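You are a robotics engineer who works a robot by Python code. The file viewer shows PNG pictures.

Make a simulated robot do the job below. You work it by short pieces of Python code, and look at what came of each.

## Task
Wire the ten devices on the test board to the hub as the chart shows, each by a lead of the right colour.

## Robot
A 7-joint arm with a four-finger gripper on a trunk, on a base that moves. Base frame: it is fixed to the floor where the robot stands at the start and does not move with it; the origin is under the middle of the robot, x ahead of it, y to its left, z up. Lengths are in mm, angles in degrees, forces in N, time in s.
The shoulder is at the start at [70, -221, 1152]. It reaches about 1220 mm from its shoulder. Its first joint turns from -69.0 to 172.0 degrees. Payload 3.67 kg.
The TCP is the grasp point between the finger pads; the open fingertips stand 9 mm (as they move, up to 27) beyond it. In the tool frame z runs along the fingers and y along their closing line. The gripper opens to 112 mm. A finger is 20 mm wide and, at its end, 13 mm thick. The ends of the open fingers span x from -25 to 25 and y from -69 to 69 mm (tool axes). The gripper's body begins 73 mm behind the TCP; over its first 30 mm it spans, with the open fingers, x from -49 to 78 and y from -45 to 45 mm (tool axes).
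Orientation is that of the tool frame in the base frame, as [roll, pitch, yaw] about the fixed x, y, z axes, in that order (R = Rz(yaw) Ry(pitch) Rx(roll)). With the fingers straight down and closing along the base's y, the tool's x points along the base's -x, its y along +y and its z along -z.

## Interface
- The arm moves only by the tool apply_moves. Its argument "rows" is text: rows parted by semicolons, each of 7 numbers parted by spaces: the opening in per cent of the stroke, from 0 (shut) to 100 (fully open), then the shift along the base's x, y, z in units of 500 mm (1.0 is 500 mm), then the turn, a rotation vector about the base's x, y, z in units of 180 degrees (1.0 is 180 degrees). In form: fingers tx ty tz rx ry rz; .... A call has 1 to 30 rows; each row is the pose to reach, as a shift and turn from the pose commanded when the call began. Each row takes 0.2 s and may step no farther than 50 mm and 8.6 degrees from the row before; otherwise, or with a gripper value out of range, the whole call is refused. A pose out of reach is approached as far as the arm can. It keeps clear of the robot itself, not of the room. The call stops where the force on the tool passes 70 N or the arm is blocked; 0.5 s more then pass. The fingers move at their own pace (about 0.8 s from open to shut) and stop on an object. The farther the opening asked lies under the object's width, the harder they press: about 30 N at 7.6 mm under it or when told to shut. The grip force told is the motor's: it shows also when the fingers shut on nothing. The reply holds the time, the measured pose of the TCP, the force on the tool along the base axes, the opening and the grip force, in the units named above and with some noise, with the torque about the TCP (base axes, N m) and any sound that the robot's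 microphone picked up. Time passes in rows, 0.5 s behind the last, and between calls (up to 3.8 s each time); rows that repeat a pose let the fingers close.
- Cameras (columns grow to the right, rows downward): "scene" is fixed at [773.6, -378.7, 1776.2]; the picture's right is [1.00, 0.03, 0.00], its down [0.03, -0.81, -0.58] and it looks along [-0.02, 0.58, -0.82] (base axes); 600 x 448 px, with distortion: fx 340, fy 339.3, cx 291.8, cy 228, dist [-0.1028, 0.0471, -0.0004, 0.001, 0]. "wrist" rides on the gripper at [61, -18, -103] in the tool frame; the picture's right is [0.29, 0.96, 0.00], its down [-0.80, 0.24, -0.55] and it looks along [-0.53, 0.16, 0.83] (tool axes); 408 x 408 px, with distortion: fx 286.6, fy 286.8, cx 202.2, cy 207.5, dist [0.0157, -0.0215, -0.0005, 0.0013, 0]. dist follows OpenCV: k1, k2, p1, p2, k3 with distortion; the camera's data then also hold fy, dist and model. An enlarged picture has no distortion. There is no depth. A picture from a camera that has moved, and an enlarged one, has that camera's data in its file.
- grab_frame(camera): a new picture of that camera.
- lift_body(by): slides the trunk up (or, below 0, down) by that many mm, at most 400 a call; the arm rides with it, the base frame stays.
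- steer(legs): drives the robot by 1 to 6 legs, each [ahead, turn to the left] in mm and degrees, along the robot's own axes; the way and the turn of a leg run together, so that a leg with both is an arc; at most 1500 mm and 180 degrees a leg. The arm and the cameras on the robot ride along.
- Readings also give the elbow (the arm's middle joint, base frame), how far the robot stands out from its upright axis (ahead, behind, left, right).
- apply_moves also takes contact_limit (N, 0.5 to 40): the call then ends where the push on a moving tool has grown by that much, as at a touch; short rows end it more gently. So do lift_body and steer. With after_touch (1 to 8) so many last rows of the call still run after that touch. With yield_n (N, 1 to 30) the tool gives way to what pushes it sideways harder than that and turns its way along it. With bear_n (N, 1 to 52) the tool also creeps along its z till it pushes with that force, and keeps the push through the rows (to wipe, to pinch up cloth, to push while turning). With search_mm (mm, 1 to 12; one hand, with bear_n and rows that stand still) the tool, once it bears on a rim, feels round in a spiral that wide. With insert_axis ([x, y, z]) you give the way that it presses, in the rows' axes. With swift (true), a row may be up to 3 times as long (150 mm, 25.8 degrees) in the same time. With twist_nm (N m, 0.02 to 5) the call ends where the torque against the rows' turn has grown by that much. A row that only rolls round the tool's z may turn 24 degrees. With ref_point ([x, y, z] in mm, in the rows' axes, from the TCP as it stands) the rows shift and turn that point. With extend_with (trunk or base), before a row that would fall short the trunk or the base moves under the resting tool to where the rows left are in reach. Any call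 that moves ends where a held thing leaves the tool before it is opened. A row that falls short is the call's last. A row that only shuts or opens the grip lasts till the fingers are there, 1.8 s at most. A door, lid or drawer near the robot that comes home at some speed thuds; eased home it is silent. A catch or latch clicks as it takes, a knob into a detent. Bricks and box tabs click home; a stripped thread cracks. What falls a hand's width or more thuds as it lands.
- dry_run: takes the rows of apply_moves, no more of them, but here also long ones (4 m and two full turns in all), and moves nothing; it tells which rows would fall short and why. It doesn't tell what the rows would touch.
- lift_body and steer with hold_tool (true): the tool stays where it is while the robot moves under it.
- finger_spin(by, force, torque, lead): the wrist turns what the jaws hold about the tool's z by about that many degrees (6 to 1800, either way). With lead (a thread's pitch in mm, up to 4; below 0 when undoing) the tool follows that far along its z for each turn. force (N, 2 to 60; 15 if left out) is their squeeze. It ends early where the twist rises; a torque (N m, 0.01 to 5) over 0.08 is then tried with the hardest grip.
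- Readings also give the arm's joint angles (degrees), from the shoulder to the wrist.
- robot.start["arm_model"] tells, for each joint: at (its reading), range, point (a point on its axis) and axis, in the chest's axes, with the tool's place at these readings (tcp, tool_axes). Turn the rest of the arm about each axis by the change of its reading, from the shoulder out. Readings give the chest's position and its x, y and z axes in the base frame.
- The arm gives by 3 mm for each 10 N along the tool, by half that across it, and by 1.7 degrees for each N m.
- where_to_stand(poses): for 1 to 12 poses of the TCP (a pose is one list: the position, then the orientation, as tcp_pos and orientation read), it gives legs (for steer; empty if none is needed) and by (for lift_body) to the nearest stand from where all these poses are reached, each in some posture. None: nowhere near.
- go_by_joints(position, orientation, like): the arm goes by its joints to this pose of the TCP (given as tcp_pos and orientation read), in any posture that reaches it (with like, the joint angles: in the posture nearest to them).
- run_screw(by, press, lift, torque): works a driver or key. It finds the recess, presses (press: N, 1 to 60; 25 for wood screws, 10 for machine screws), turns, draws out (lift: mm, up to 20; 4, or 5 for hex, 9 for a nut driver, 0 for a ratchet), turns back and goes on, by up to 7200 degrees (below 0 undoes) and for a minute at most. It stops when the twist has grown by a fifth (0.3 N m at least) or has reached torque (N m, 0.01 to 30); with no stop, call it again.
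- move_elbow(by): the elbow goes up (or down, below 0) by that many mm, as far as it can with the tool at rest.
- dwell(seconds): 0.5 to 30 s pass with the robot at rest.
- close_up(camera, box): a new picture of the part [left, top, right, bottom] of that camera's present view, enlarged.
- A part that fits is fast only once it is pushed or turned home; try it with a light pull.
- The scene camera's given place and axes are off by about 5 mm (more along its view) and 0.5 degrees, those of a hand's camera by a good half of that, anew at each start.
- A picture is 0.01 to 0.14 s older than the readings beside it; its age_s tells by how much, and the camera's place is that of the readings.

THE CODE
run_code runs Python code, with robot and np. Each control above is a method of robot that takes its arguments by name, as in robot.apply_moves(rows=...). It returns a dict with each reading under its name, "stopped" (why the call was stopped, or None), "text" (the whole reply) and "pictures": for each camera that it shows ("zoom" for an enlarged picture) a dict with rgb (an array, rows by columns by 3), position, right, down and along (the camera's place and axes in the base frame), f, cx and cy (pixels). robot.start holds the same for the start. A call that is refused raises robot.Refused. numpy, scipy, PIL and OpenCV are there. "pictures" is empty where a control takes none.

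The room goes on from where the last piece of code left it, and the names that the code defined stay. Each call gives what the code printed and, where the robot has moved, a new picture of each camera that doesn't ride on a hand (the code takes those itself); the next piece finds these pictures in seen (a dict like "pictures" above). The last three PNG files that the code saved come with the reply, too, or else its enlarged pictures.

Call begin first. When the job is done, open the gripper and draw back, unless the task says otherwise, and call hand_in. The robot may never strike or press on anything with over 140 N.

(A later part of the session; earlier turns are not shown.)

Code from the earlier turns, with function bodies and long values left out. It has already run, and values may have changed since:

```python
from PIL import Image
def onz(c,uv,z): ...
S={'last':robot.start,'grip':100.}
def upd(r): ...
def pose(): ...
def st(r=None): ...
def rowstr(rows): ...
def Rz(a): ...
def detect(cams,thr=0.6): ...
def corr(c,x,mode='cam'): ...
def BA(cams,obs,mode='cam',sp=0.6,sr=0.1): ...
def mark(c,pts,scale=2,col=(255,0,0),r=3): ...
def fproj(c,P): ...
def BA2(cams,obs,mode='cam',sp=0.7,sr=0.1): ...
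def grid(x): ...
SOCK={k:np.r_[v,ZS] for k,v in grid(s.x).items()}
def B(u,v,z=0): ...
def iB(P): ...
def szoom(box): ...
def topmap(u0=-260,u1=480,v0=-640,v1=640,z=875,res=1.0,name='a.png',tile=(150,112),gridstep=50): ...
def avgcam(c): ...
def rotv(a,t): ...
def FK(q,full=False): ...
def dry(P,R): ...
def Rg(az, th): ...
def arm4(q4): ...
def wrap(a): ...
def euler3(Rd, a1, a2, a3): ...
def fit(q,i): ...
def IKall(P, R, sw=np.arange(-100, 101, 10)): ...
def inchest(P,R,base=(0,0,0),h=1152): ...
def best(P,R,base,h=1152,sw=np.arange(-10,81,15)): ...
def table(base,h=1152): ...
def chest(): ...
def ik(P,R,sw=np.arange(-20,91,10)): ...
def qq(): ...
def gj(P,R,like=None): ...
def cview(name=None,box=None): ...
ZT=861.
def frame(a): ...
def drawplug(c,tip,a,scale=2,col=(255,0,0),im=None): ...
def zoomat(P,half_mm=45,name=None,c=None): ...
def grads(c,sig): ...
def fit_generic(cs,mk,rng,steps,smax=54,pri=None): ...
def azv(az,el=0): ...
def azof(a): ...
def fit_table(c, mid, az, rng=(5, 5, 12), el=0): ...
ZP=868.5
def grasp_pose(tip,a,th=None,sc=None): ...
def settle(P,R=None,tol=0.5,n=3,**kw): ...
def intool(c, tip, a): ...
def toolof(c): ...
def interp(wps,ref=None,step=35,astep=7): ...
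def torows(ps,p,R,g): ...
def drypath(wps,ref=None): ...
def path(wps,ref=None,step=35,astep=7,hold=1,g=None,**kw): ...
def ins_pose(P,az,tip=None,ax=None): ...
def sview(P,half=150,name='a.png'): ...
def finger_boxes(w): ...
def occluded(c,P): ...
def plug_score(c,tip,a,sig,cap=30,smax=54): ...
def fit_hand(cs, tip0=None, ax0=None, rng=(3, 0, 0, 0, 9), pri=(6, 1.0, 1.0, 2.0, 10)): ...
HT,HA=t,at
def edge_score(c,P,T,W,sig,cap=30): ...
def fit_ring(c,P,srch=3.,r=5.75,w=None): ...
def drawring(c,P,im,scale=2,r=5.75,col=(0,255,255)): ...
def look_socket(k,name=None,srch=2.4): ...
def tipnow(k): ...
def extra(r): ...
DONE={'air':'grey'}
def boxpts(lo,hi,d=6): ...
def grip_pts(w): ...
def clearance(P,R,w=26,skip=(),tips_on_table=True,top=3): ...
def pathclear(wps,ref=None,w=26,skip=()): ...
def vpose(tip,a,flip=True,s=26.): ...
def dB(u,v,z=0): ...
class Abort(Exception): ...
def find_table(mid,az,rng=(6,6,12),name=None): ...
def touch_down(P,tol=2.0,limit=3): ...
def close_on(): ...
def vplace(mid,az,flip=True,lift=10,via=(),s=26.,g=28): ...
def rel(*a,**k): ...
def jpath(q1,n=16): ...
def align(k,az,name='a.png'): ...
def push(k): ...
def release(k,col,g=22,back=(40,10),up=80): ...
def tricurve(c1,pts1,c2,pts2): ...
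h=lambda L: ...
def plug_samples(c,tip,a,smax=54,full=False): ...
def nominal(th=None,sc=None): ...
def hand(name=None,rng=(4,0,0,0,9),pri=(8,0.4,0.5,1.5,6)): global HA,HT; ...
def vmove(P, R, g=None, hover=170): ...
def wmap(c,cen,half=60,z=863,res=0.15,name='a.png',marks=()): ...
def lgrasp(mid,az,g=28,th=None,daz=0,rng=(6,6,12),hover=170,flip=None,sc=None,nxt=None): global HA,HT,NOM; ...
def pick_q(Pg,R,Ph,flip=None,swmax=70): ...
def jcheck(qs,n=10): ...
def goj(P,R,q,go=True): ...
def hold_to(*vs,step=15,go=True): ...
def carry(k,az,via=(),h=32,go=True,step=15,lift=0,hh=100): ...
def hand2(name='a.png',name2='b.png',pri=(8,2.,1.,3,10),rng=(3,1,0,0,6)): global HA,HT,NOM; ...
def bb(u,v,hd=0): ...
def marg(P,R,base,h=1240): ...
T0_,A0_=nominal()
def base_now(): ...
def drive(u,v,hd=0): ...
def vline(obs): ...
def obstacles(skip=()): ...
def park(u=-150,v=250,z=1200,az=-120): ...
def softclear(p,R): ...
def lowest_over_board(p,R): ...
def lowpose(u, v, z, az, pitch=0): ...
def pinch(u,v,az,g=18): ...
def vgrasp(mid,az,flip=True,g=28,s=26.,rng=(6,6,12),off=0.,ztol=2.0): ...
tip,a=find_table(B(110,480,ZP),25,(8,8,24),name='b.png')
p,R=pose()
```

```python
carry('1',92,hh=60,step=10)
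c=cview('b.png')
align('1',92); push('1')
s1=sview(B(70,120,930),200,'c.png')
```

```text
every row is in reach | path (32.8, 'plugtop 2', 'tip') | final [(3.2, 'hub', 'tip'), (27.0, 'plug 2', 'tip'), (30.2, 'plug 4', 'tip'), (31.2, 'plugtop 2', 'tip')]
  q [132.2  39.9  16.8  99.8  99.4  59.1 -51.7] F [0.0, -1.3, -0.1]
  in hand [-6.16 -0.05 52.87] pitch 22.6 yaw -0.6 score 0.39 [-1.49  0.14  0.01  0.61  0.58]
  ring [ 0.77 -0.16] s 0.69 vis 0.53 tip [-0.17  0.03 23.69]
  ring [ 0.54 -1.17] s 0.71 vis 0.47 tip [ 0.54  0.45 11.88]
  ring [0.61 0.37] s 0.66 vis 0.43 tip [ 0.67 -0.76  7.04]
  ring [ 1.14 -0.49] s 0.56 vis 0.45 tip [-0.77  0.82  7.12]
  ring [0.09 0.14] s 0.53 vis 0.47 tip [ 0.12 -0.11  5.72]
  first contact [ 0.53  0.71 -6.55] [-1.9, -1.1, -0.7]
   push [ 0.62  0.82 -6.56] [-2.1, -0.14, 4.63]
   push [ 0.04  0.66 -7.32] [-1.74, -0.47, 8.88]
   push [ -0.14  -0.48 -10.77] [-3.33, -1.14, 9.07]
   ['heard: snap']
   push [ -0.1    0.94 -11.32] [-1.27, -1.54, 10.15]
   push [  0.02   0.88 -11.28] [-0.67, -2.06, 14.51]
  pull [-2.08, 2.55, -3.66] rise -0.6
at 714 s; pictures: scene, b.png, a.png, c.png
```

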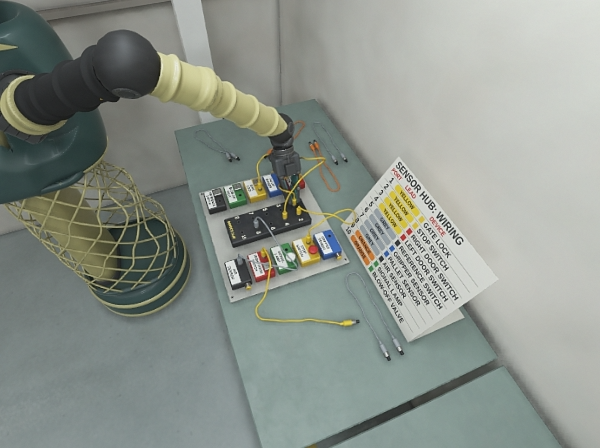

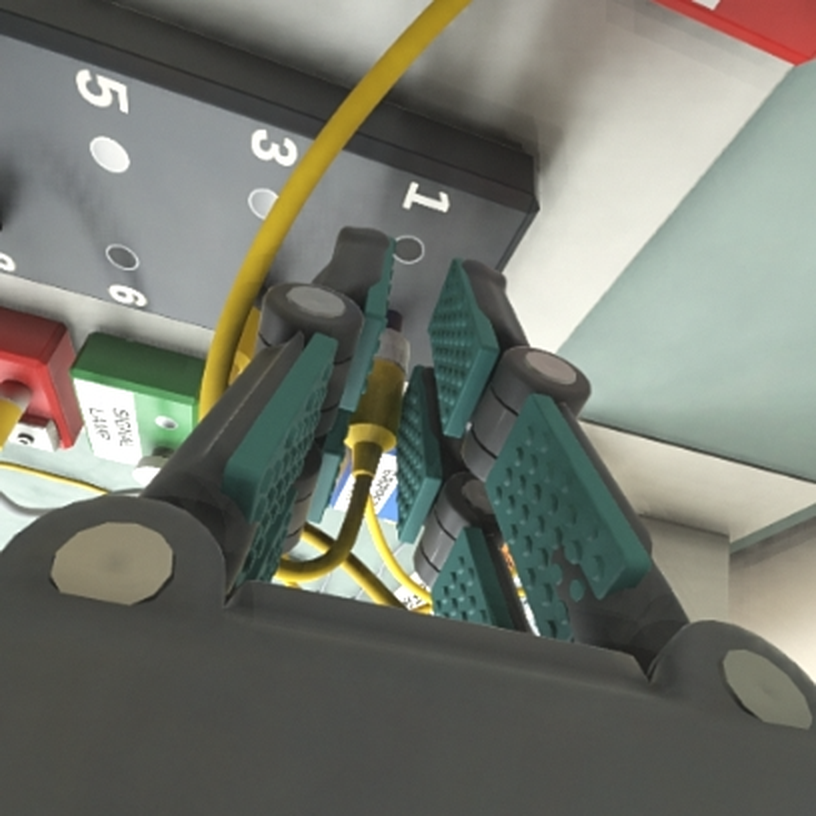

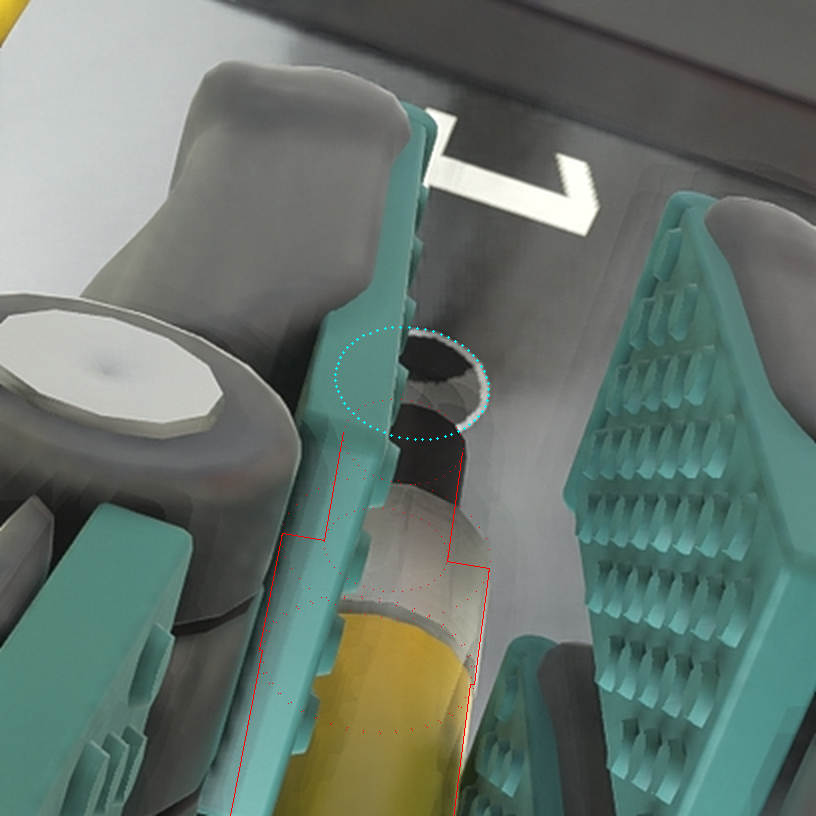

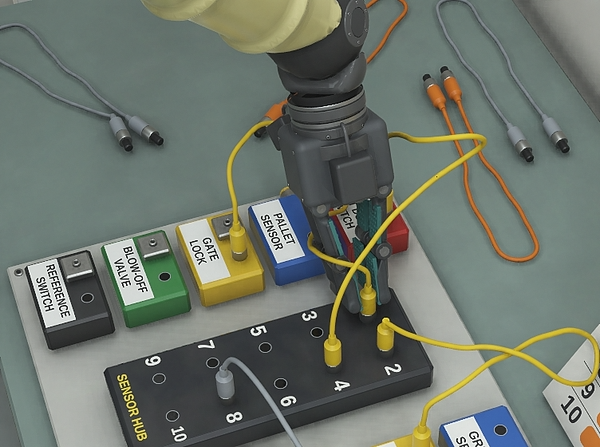

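```python
def release(k,col,g=21,out=(45,60,70),names='abc'):
    rel(g=g,hold=3); DONE[k]=col
    p,R=pose(); d=-R[:,2]*0.6+np.array([0,0,0.45]); d/=np.linalg.norm(d)
    for i,L in enumerate(out):
        r=rel((-R[:,2] if i==0 else d)*L,step=5,contact_limit=3.5)
        if names: sview(SOCK[k]+[0,0,80],170,names[i]+'.png')
        if r['stopped']: print(r['force']); raise Abort('snag on the way out')
    print('  out',r['force'],sorted(DONE))
release('1','yellow')
```

```text
out [-1.1, 0.8, 0.3] ['1', '2', '4', '8', 'air', 'gate', 'left', 'right', 'stop']
at 723 s; pictures: scene, a.png, b.png, c.png
```

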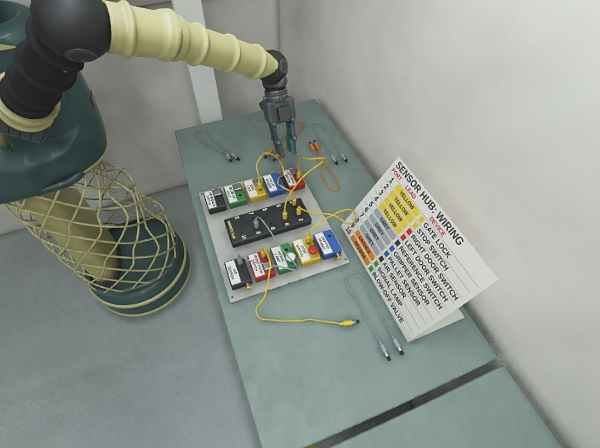

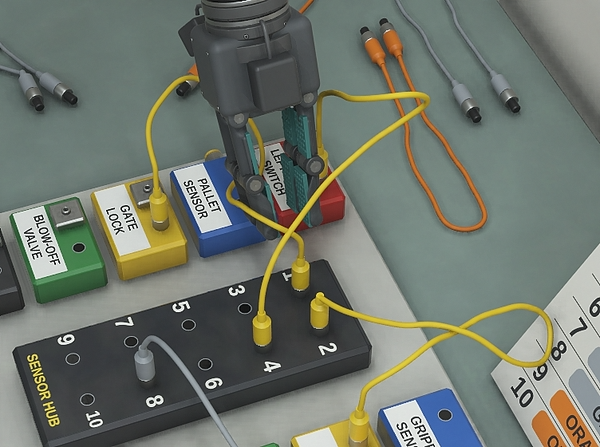

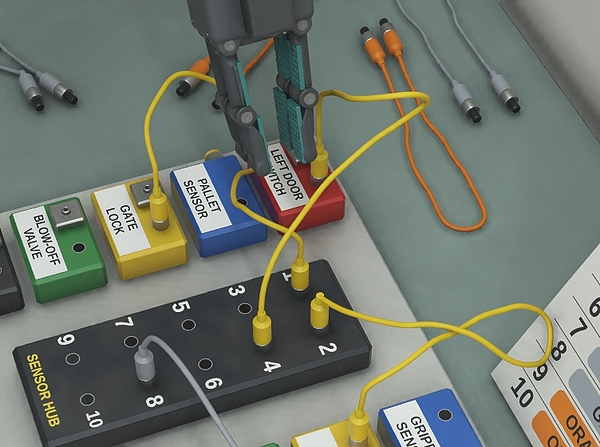

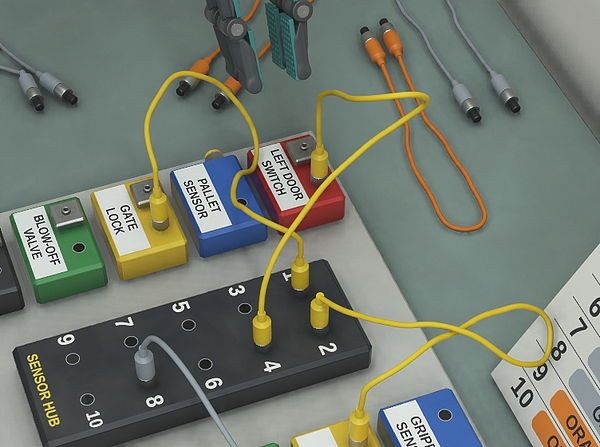

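```python
SOFT=[((30,-55,800),(220,150,1085)),((-10,0,800),(120,230,1060))]
wps=[(B(60,120,1170),Rg(110,100)),(B(40,60,1170),Rg(150,70))]; d=drypath(wps); print(d)
if 'every' in d: path(wps,g=100,hold=2)
c=cview(); print(iB(c['position']))
Image.fromarray(mark(c,[SOCK[k] for k in SOCK if k not in DONE],2,(255,0,255),6)).save('a.png')
s1=sview(B(20,60,950),200,'b.png')
```

```text
every row is in reach
[   8.23   55.78 1293.02]
at 726 s; pictures: scene, a.png, b.png
```

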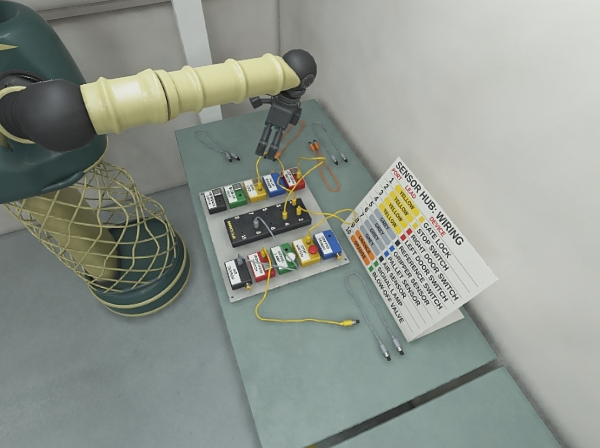

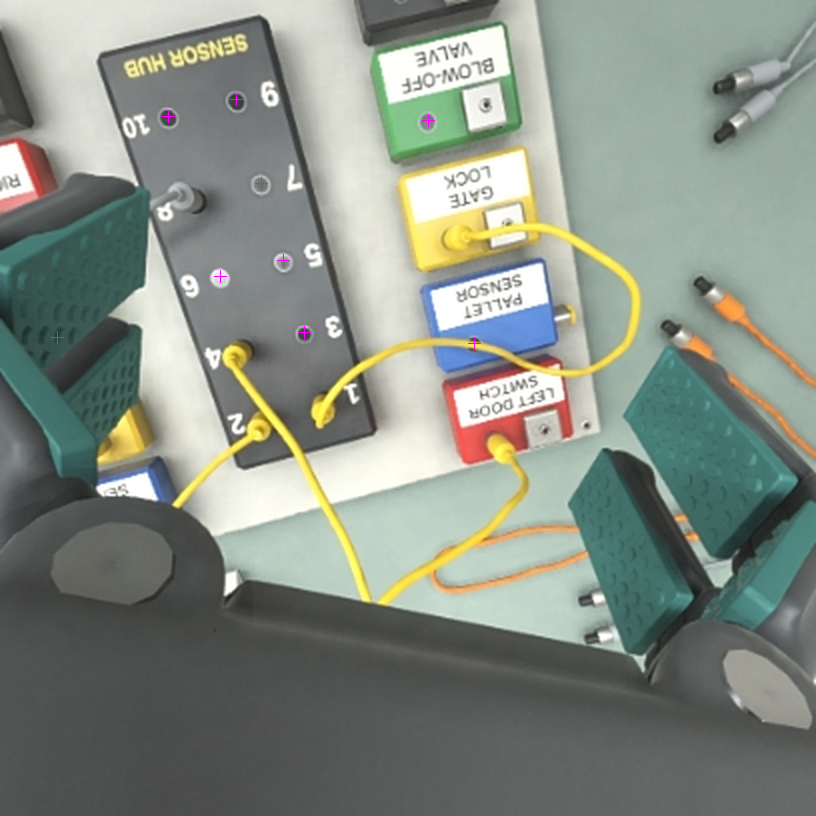

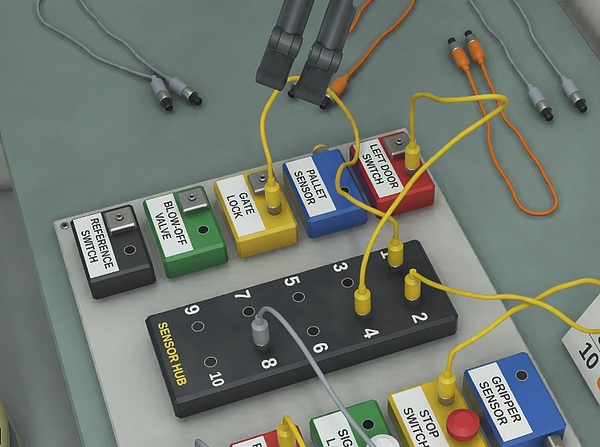

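```python
def vmove(P,R,g=None,hover=170,zt=1170):
    p,R0=pose(); top=max(P[2]+hover,1050)
    wps=[(np.r_[p[:2],max(p[2],zt)],R0),(np.r_[P[:2],max(top,min(zt,1130))],R),(np.r_[P[:2],top],R)]
    d=drypath(wps+[(P,R)]); cl=pathclear(wps,None,35); sf=min(softclear(*x) for x in interp(wps,None,40,15))
    if 'every row' in d and cl[0]>30 and sf>0:
        r=path(wps,g=g)
        if r['stopped']: raise Abort('stopped')
    else:
        print('  by joints:',d[:80],cl,sf); path(wps[:1],g=g)
        q,m,sw=pick_q(P,R,wps[1][0]); goj(wps[1][0],R,q); path(wps[2:])
P=B(-108,465,ZT+26.5); R=Rg(-62,90)
vmove(P,R,g=45); path([(P+[0,0,60],R)],hold=2); print(qq())
c=cview('b.png'); wmap(c,(-85,440),70,res=0.17)
```

```text
by joints: would fall short: row 8, 9, 10, 11, 12, 13, 14, 15, 16 (row 8: joint 6, 7 at its (172.3, 'plugtop gate', 'tip') 40.13756383284999
  joint path: clear (190.7, 'plugtop 4', 'tip') low over board 1138, trunk 551 (0, 0) [152.  18.  33. 128. 136.  45. 119.]
[137.8   4.9  22.2 128.5 123.8  21.9 129.4]
at 740 s; pictures: scene, b.png, a.png
```

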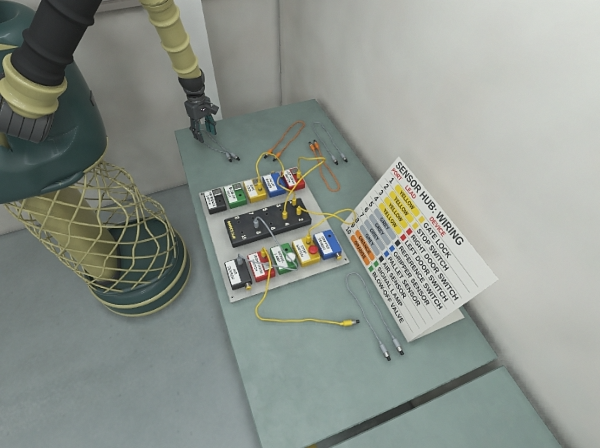

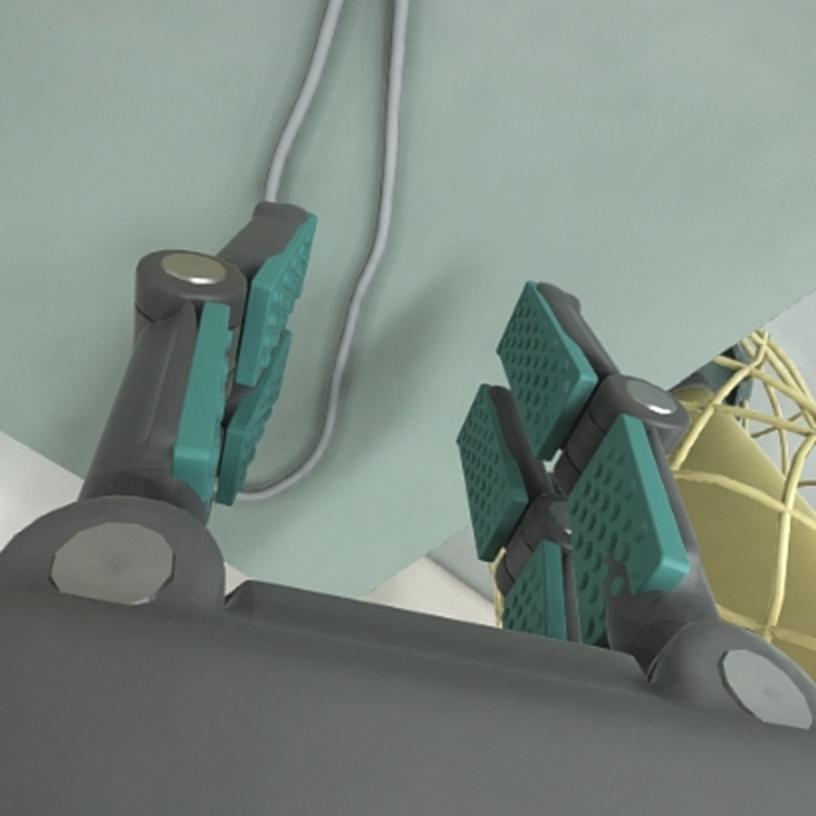

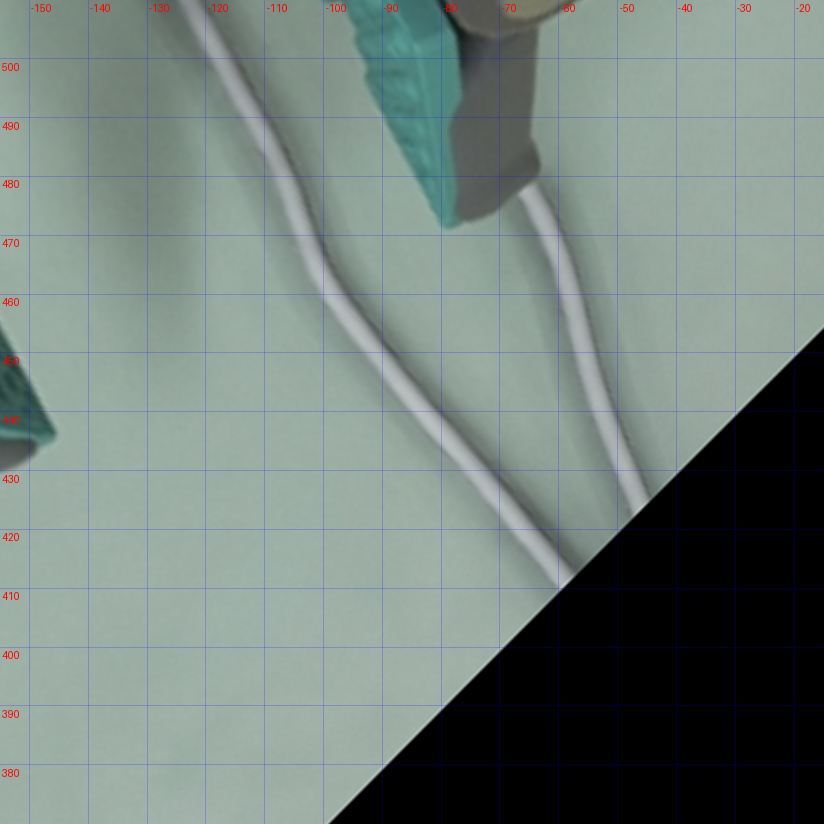

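```python
def drag(d,rot=0,lift=6):
    p,R=pose(); R2=Rz(rot)@R
    wps=[(p+[0,0,lift],R),(p+d+[0,0,lift],R2),(p+d+[0,0,1.5],R2)]; dd=drypath(wps)
    if 'every' not in dd: print(dd); raise Abort('drag')
    path(wps,step=6,astep=3); rel(g=20,hold=3); rel((0,0,70),step=15,g=28)
pinch(-102,466,-60)
drag(dB(-55,-10,0),18)
park(-170,560,1220,-60)
M=topmap(-230,150,280,630,z=ZP,res=0.45,name='b.png',tile=(110,82))
```

```text
[(34.5, 'table', 'knuckle'), (203.0, 'plate', 'cam'), (208.3, 'dev', 'cam')]
  touch [-0.39  0.83  0.6 ] True
  pinch 3.5
at 758 s; pictures: scene, b.png
```

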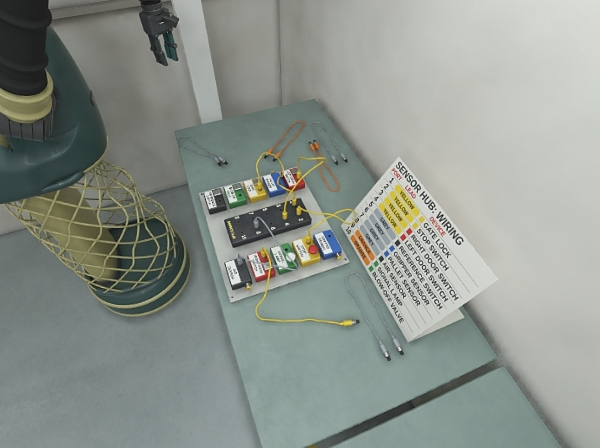

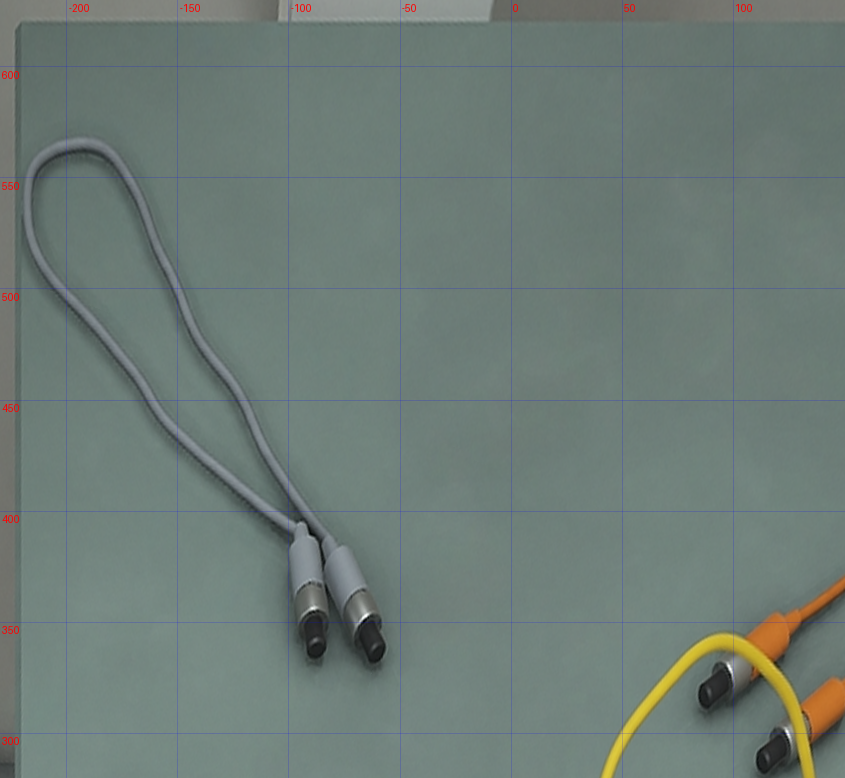

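```python
P=B(-180,505,ZT+26.5); R=Rg(-58,90)
wps=[(P+[0,0,150],R),(P+[0,0,60],R),(P,R)]; print(drypath(wps))
path(wps[:2],g=60,hold=2); print(qq())
c=cview('b.png'); wmap(c,(-170,500),70,res=0.17)
```

```text
every row is in reach
[136.3   6.   30.4 135.8 103.7  25.5 152. ]
at 761 s; pictures: scene, b.png, a.png
```

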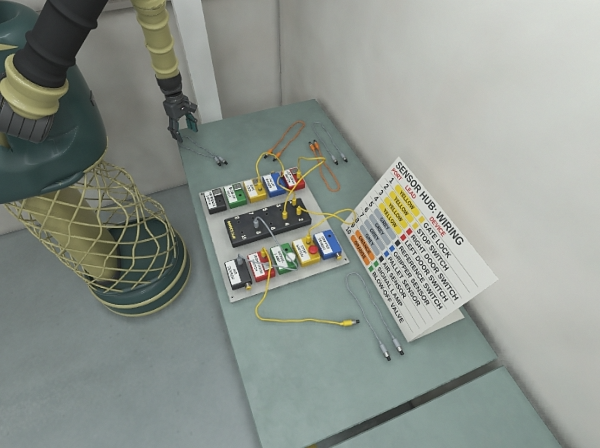

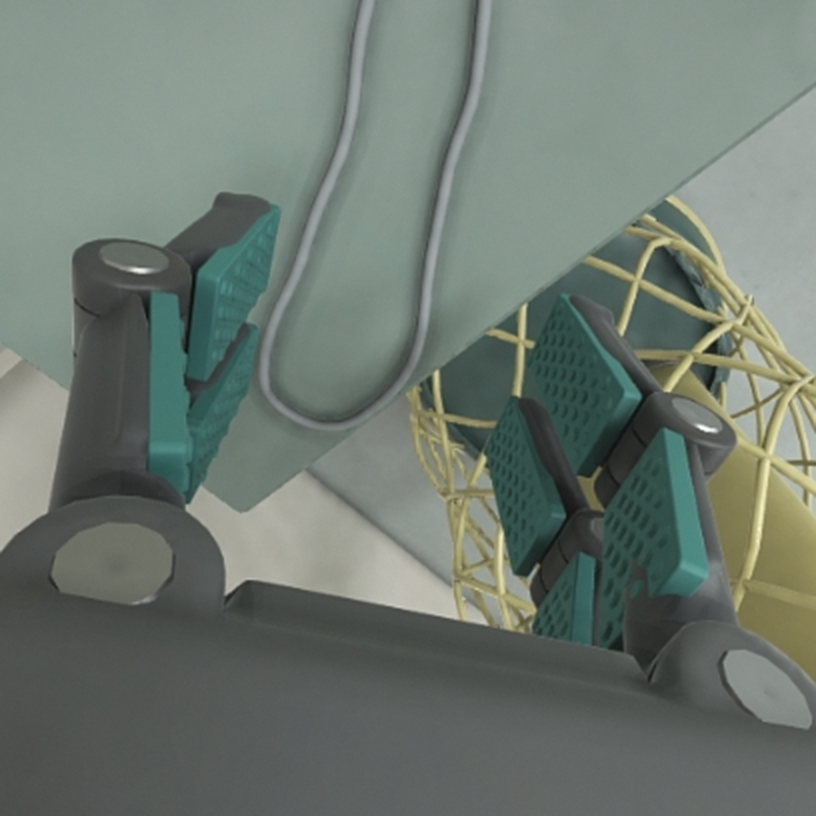

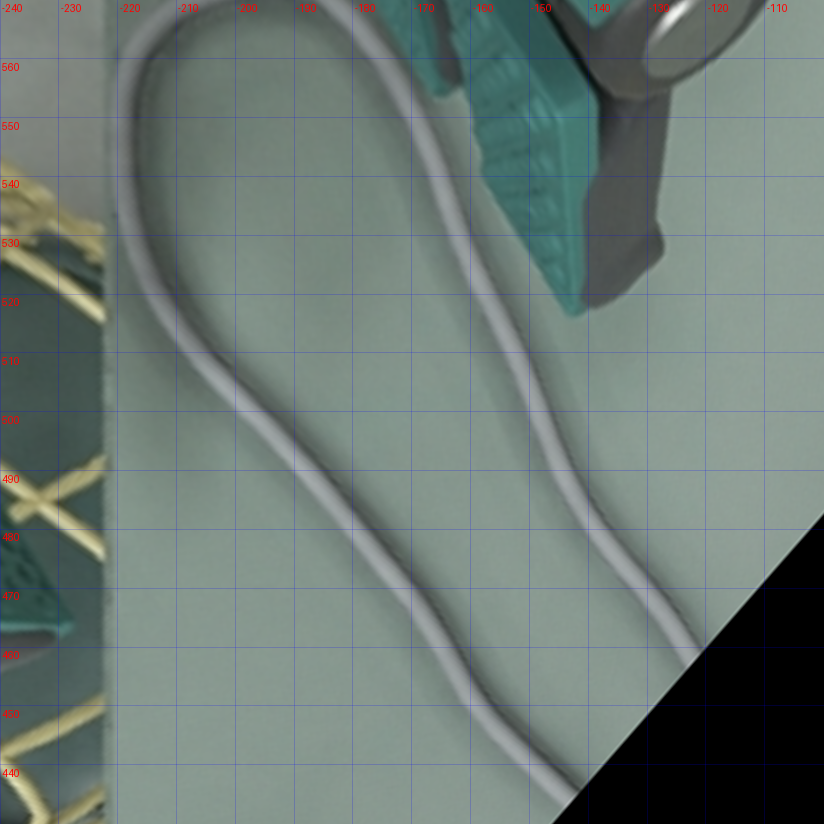

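```python
P=B(-171,498,ZT+26.5); R=Rg(-56,90)
rel(g=2,hold=5); settle(P+[0,0,18],R,tol=1,n=2); settle(P+[0,0,9],R,tol=.8,n=2,step=4)
touch_down(P); rel((0,0,1.2))
n_=azv(34); rows=[(2+i*5.,n_*3.0*i,np.zeros(3)) for i in range(1,11)]; rows+=[rows[-1]]*2; S['grip']=52
r=upd(robot.apply_moves(rows=rowstr(rows))); st()
s1=sview(B(-90,430,870),150,'a.png')
rel(g=10,hold=4); rel((0,0,60),step=15,hold=2); print(qq())
s1=sview(B(-90,430,870),150,'b.png')
```

```text
touch [ 0.71  0.94 -0.7 ] True
t 777.3 p [341.3, 712.1, 886.6] o [179.8, -0.4, -33.4] F [-0.8, -0.6, 0.0] T [-0.01, 0.0, -0.01] w 58.7 gf 0.3 stop None
[133.6   8.2  32.9 131.  107.4  30.2 144.8]
at 781 s; pictures: scene, a.png, b.png
```

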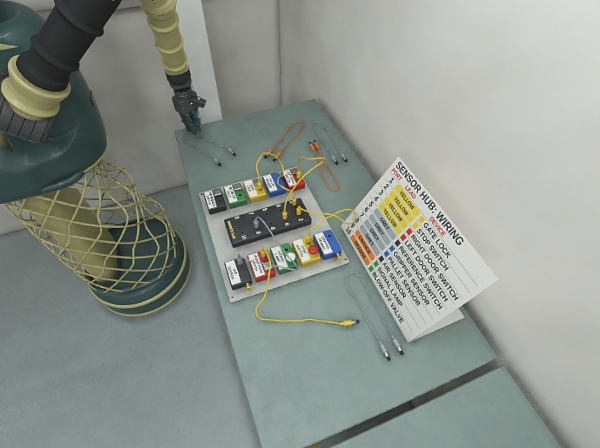

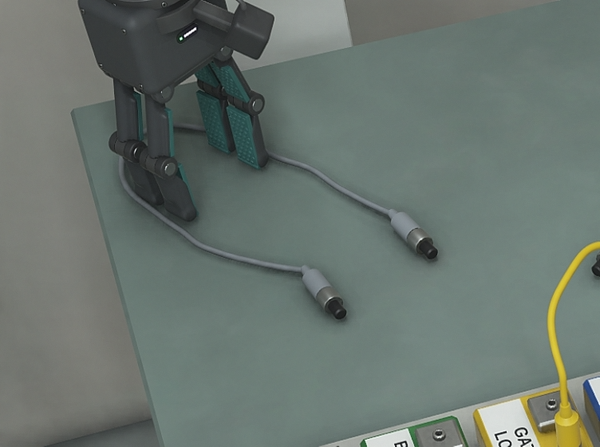

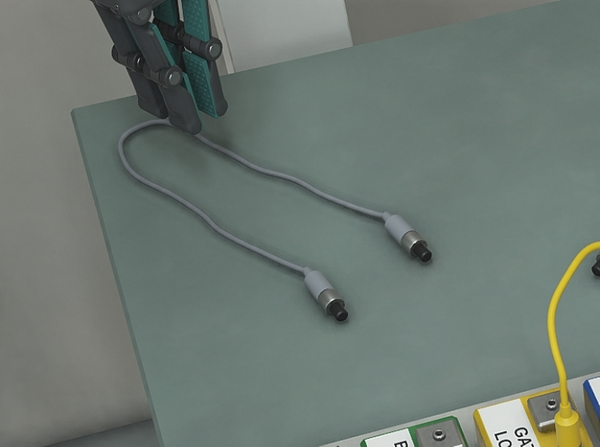

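```python
def splug(c,tip_uv,end_uv):
    t=onz(c,tip_uv,ZP); e=onz(c,end_uv,ZP); mid=(t+e)/2; az=azof(t-e)
    tip,a,s,x=fit_table(c,mid,az,(6,4,8)); print('  scene plug mid',iB(tip-a*25)[:2],'az %.1f score %.2f'%(azof(a),s)); return tip-a*25,azof(a)
def postures(P,R):
    s=ik(P,R); return [[(int(o[0]),int(o[1]),o[2].round().astype(int).tolist()) for o in s if (o[2][5]>0)==f][:1] for f in (False,True)]
for tu,eu in (((341,315),(305,270)),((426,256),(385,215))):
    m,az=splug(s1,tu,eu); P,R=grasp_pose(m+azv(az)*25,azv(az)); print(clearance(P,R,31),postures(P,R))
for k,az in (('ref',-90),('ref',-60),('5',90),('5',135),('5',180),('5',0)):
    P2,R2=ins_pose(SOCK[k],az,T0_,A0_); print(k,az,clearance(P2-[0,0,10],R2,25),postures(P2,R2))
```

```text
scene plug mid [-92.12 359.38] az -77.4 score 0.37
[(12.0, 'table', 'knuckle'), (120.3, 'post', 'wrist'), (126.0, 'plate', 'tip')] [[(19, 30, [112, -4, 30, 118, -87, -94, 5])], []]
  scene plug mid [-25.27 395.84] az -73.6 score 0.39
[(12.0, 'table', 'knuckle'), (86.5, 'post', 'wrist'), (159.5, 'plate', 'tip')] [[(17, 30, [111, -5, 31, 110, -90, -95, -3])], []]
ref -90 [(10.7, 'dev', 'tip'), (20.9, 'key', 'tip'), (34.7, 'hub', 'tip')] [[(22, 10, [147, 29, -22, 122, 17, -30, -140])], [(22, -20, [134, 7, -35, 122, -122, 47, 5])]]
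ref -60 [(3.9, 'dev', 'tip'), (16.9, 'key', 'tip'), (28.2, 'hub', 'tip')] [[(27, 70, [140, 76, 22, 116, -65, -69, -96])], [(27, 70, [140, 76, 22, 116, 115, 69, 84])]]
5 90 [(5.0, 'hub', 'tip'), (31.1, 'plug 8', 'tip'), (31.4, 'plug 4', 'tip')] [[(32, 0, [136, 13, -13, 112, -55, -26, 122])], [(32, 0, [136, 13, -13, 112, 125, 26, -58])]]
5 135 [(3.8, 'hub', 'tip'), (23.6, 'plugtop 8', 'knuckle'), (26.2, 'plug 8', 'knuckle')] [[(23, 0, [140, 16, -18, 120, -115, -8, 134])], [(23, -10, [137, 8, -23, 120, -18, 3, 43])]]
5 180 [(0.4, 'plug 8', 'knuckle'), (3.2, 'plugtop 8', 'knuckle'), (3.8, 'hub', 'tip')] [[(25, -20, [133, 7, -34, 119, 98, -29, -119])], [(25, -20, [133, 7, -34, 119, -82, 29, 61])]]
5 0 [(0.5, 'plug 4', 'knuckle'), (3.8, 'hub', 'tip'), (3.8, 'plugtop 4', 'knuckle')] [[(25, -20, [123, 6, -28, 89, 13, -57, 146])], [(37, 50, [124, 52, 26, 89, 122, 78, 15])]]
at 781 s; pictures: none, as the robot has not moved
```

```python
path([(B(-80,450,1090),Rg(-60,90))],g=28)
lgrasp(B(-92,359.4,ZP),-77.4); print(qq())
p,R=pose()
VIA=[(p+[0,0,30],R),lowpose(-170,270,950,-90,30),lowpose(-185,190,965,-85,65),(-150,140,965,-80)]
carry('ref',-80,via=VIA,hh=55,go=False)
```

```text
clear [(12.0, 'table', 'knuckle'), (120.3, 'post', 'wrist'), (126.0, 'plate', 'tip')]
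  margin 19 swivel 30
  joint path: clear (65.1, 'post', 'tip') low over board 2000, trunk 430 (10, 0) [129.   2.  37. 126. -81. -99.  -5.]
  plug [-87.12 336.74] az -77.1 score 0.53 [-1.82 -0.33  0.33]
  touch [ 0.61  1.13 -0.01] True
  grip 14.2 29.5
  in hand [-6.07  0.12 53.8 ] pitch 22.3 yaw -0.5 score 0.38 [-1.59  0.06  0.15  0.55  0.28]
[116.6  -6.8  28.7 120.  -84.3 -90.3   3.7]
   every row is in reach | path (47.6, 'dev', 'tip') | final [(8.3, 'dev', 'tip'), (19.3, 'key', 'tip'), (32.0, 'hub', 'tip'), (36.2, 'plate', 'tip')]
at 800 s; pictures: scene, a.png, b.png
```

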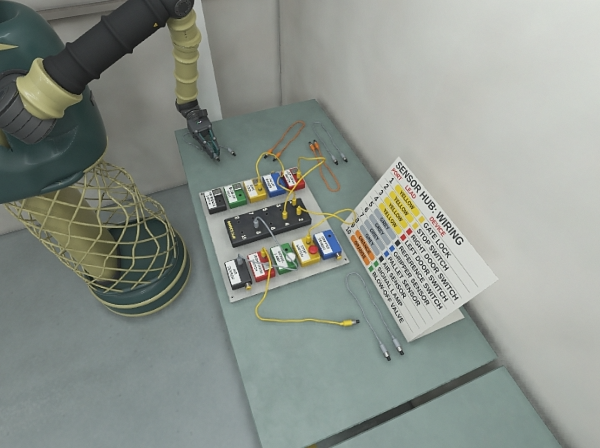

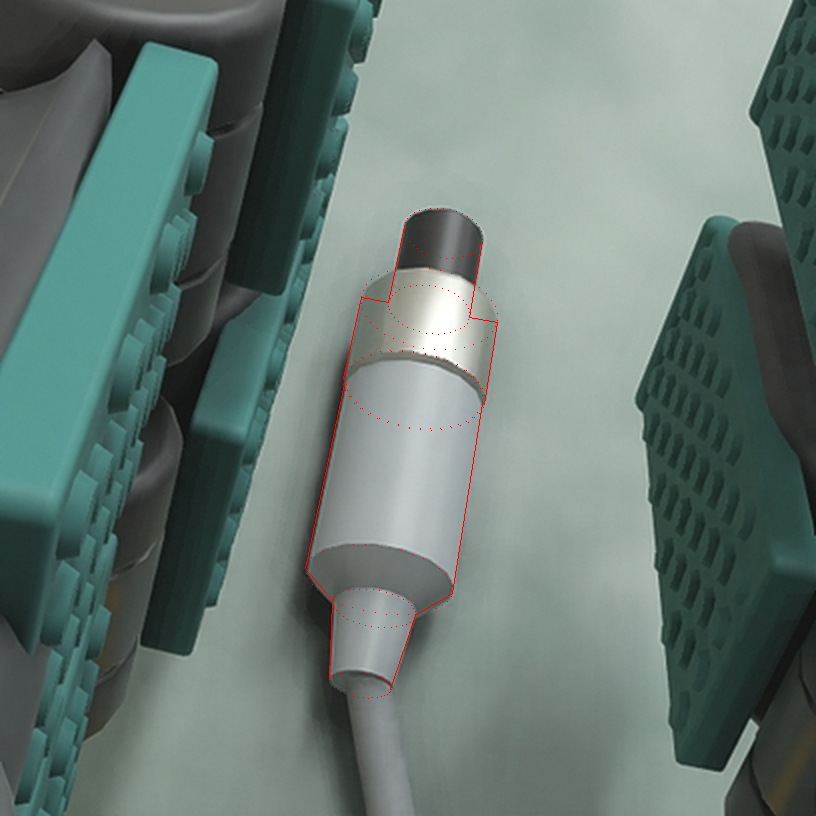

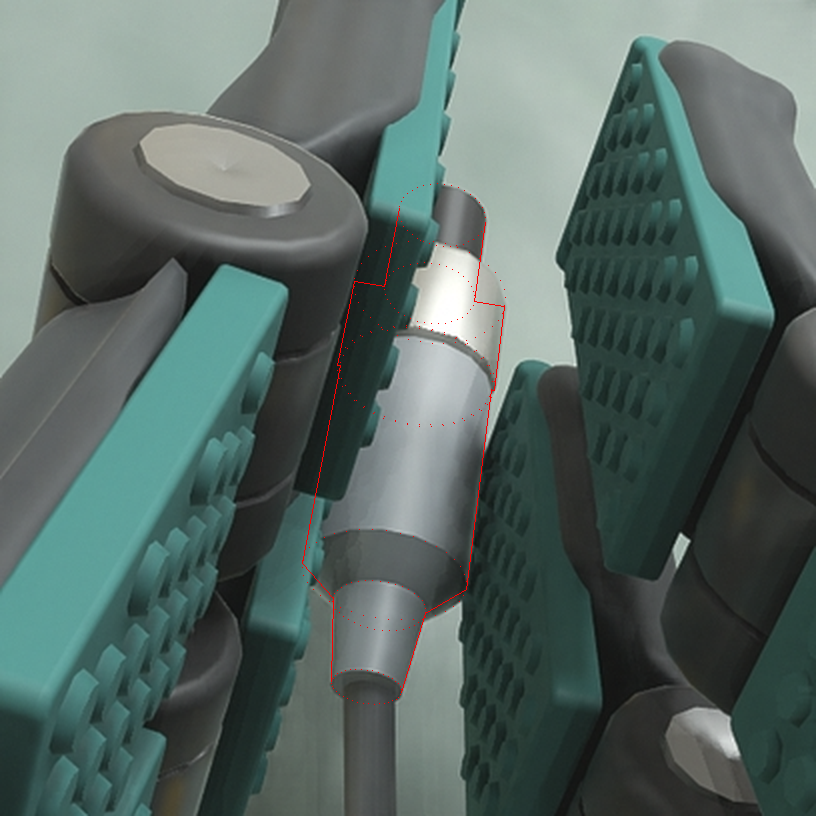

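```python
hold_to(*VIA[:2],step=10); s1=sview(B(-90,380,870),200,'b.png')
carry('ref',-80,via=VIA[2:],hh=55,step=10)
s1=sview(B(-70,300,890),220,'c.png')
```

```text
every row is in reach (65.7, 'table', 'knuckle')
  q [132.9  22.1  30.9 137.1 -83.8 -74.7  -0.1] F [0.4, -0.3, 0.0]
   every row is in reach | path (47.6, 'dev', 'tip') | final [(8.3, 'dev', 'tip'), (19.3, 'key', 'tip'), (32.0, 'hub', 'tip'), (36.2, 'plate', 'tip')]
  q [154.2  85.5  16.7 120.3 -69.4 -73.1 -73.7] F [-0.4, -0.1, -0.6]
at 811 s; pictures: scene, b.png, c.png
```

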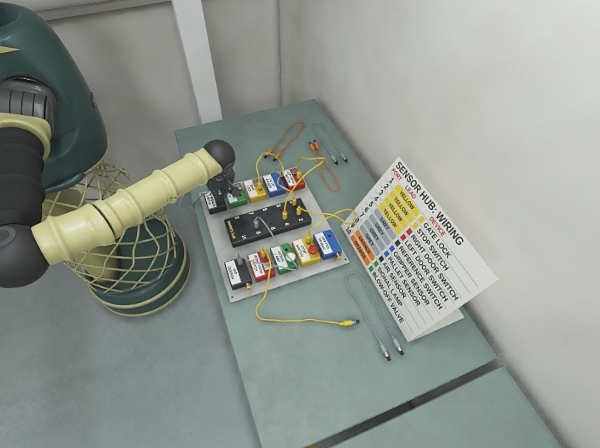

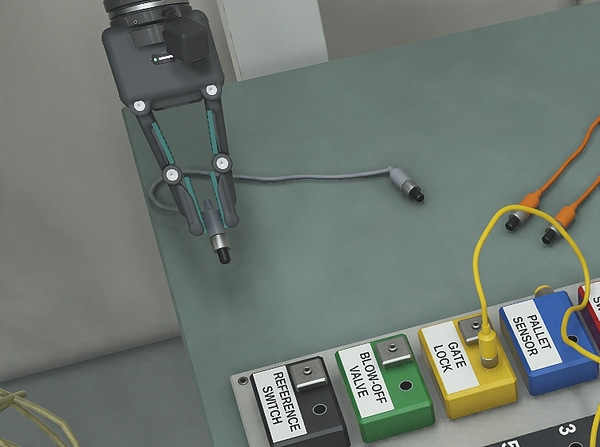

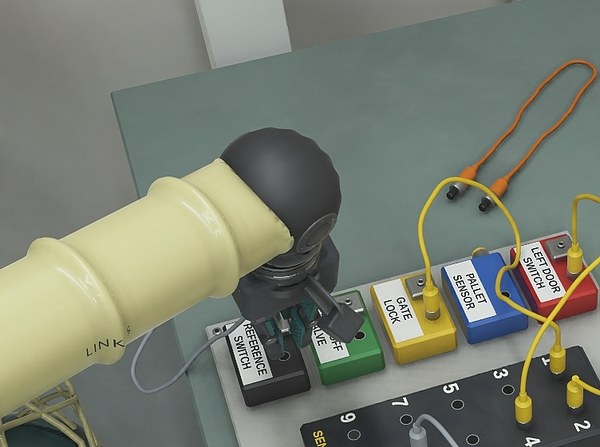

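```python
c=cview('a.png')
r=upd(robot.move_elbow(by=200)); st(); print(qq())
s1=sview(B(-130,250,890),200,'b.png')
```

```text
t 813.6 p [516.5, 341.0, 978.4] o [179.8, 22.3, -57.2] F [0.1, -0.2, 0.1] T [0.02, 0.01, 0.01] w 14.2 gf 29.9 stop None
[161.2  59.6  -7.5 120.3 -47.  -49.3 -90.4]
at 814 s; pictures: scene, a.png, b.png
```

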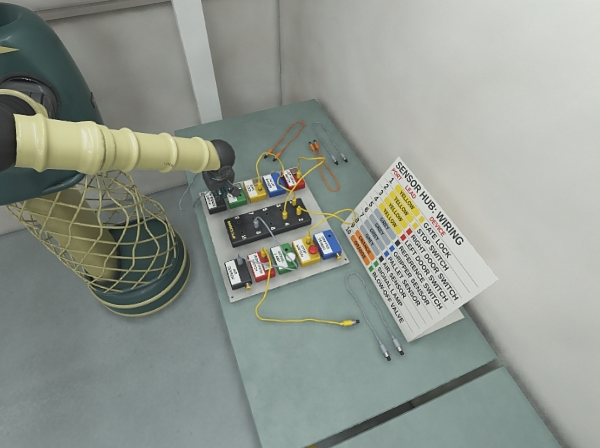

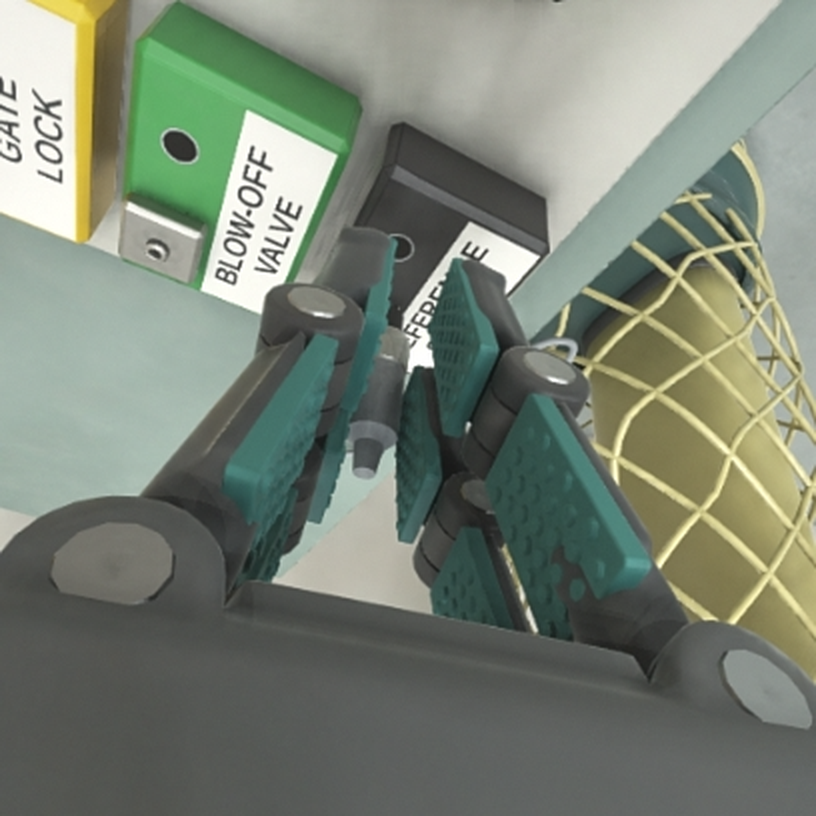

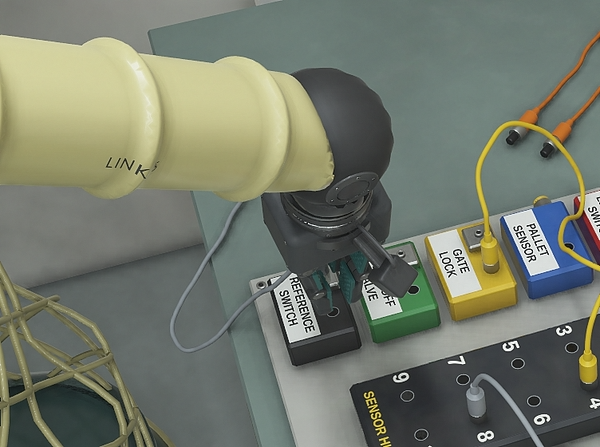

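```python
align('ref',-80); push('ref'); release('ref','grey',names=None)
wps=[(B(-120,300,1120),Rg(-80,85))]; d=drypath(wps); print(d)
if 'every' in d: path(wps,g=100,hold=2)
c=cview('b.png'); wmap(c,(-140,350),150,z=866,res=0.35,name='c.png')
```

```text
in hand [-6.09  0.39 53.76] pitch 22.2 yaw -0.1 score 0.39 [-1.64  0.08  0.17  0.13  0.24]
  ring [-0.12 -0.73] s 0.75 vis 0.50 tip [-0.21 -0.51 25.58]
  ring [-0.87  0.02] s 0.75 vis 0.45 tip [ 0.09 -0.1  10.84]
  ring [-0.51 -0.39] s 0.68 vis 0.48 tip [0.46 0.89 7.7 ]
  ring [ 0.44 -1.02] s 0.62 vis 0.40 tip [-0.78  0.02  6.45]
  ring [0.31 0.07] s 0.59 vis 0.47 tip [ 0.16 -0.21  6.7 ]
  first contact [ 0.62  0.15 -6.97] [-1.8, -0.5, -1.3]
   push [ 0.59  0.06 -6.93] [-1.73, 0.69, 3.23]
   push [-0.43 -1.53 -7.39] [-2.3, -2.06, 9.77]
   push [ 1.69  0.32 -9.49] [-2.47, -1.87, 8.7]
   ['heard: snap']
   push [ -0.35  -1.37 -11.49] [-0.44, -1.7, 9.55]
   push [ -0.21  -1.22 -11.55] [-1.8, -2.36, 16.64]
  pull [-1.05, -0.36, -4.62] rise 0.0
  out [0.0, -0.5, -0.4] ['1', '2', '4', '8', 'air', 'gate', 'left', 'ref', 'right', 'stop']
every row is in reach
at 842 s; pictures: scene, a.png, b.png, c.png
```

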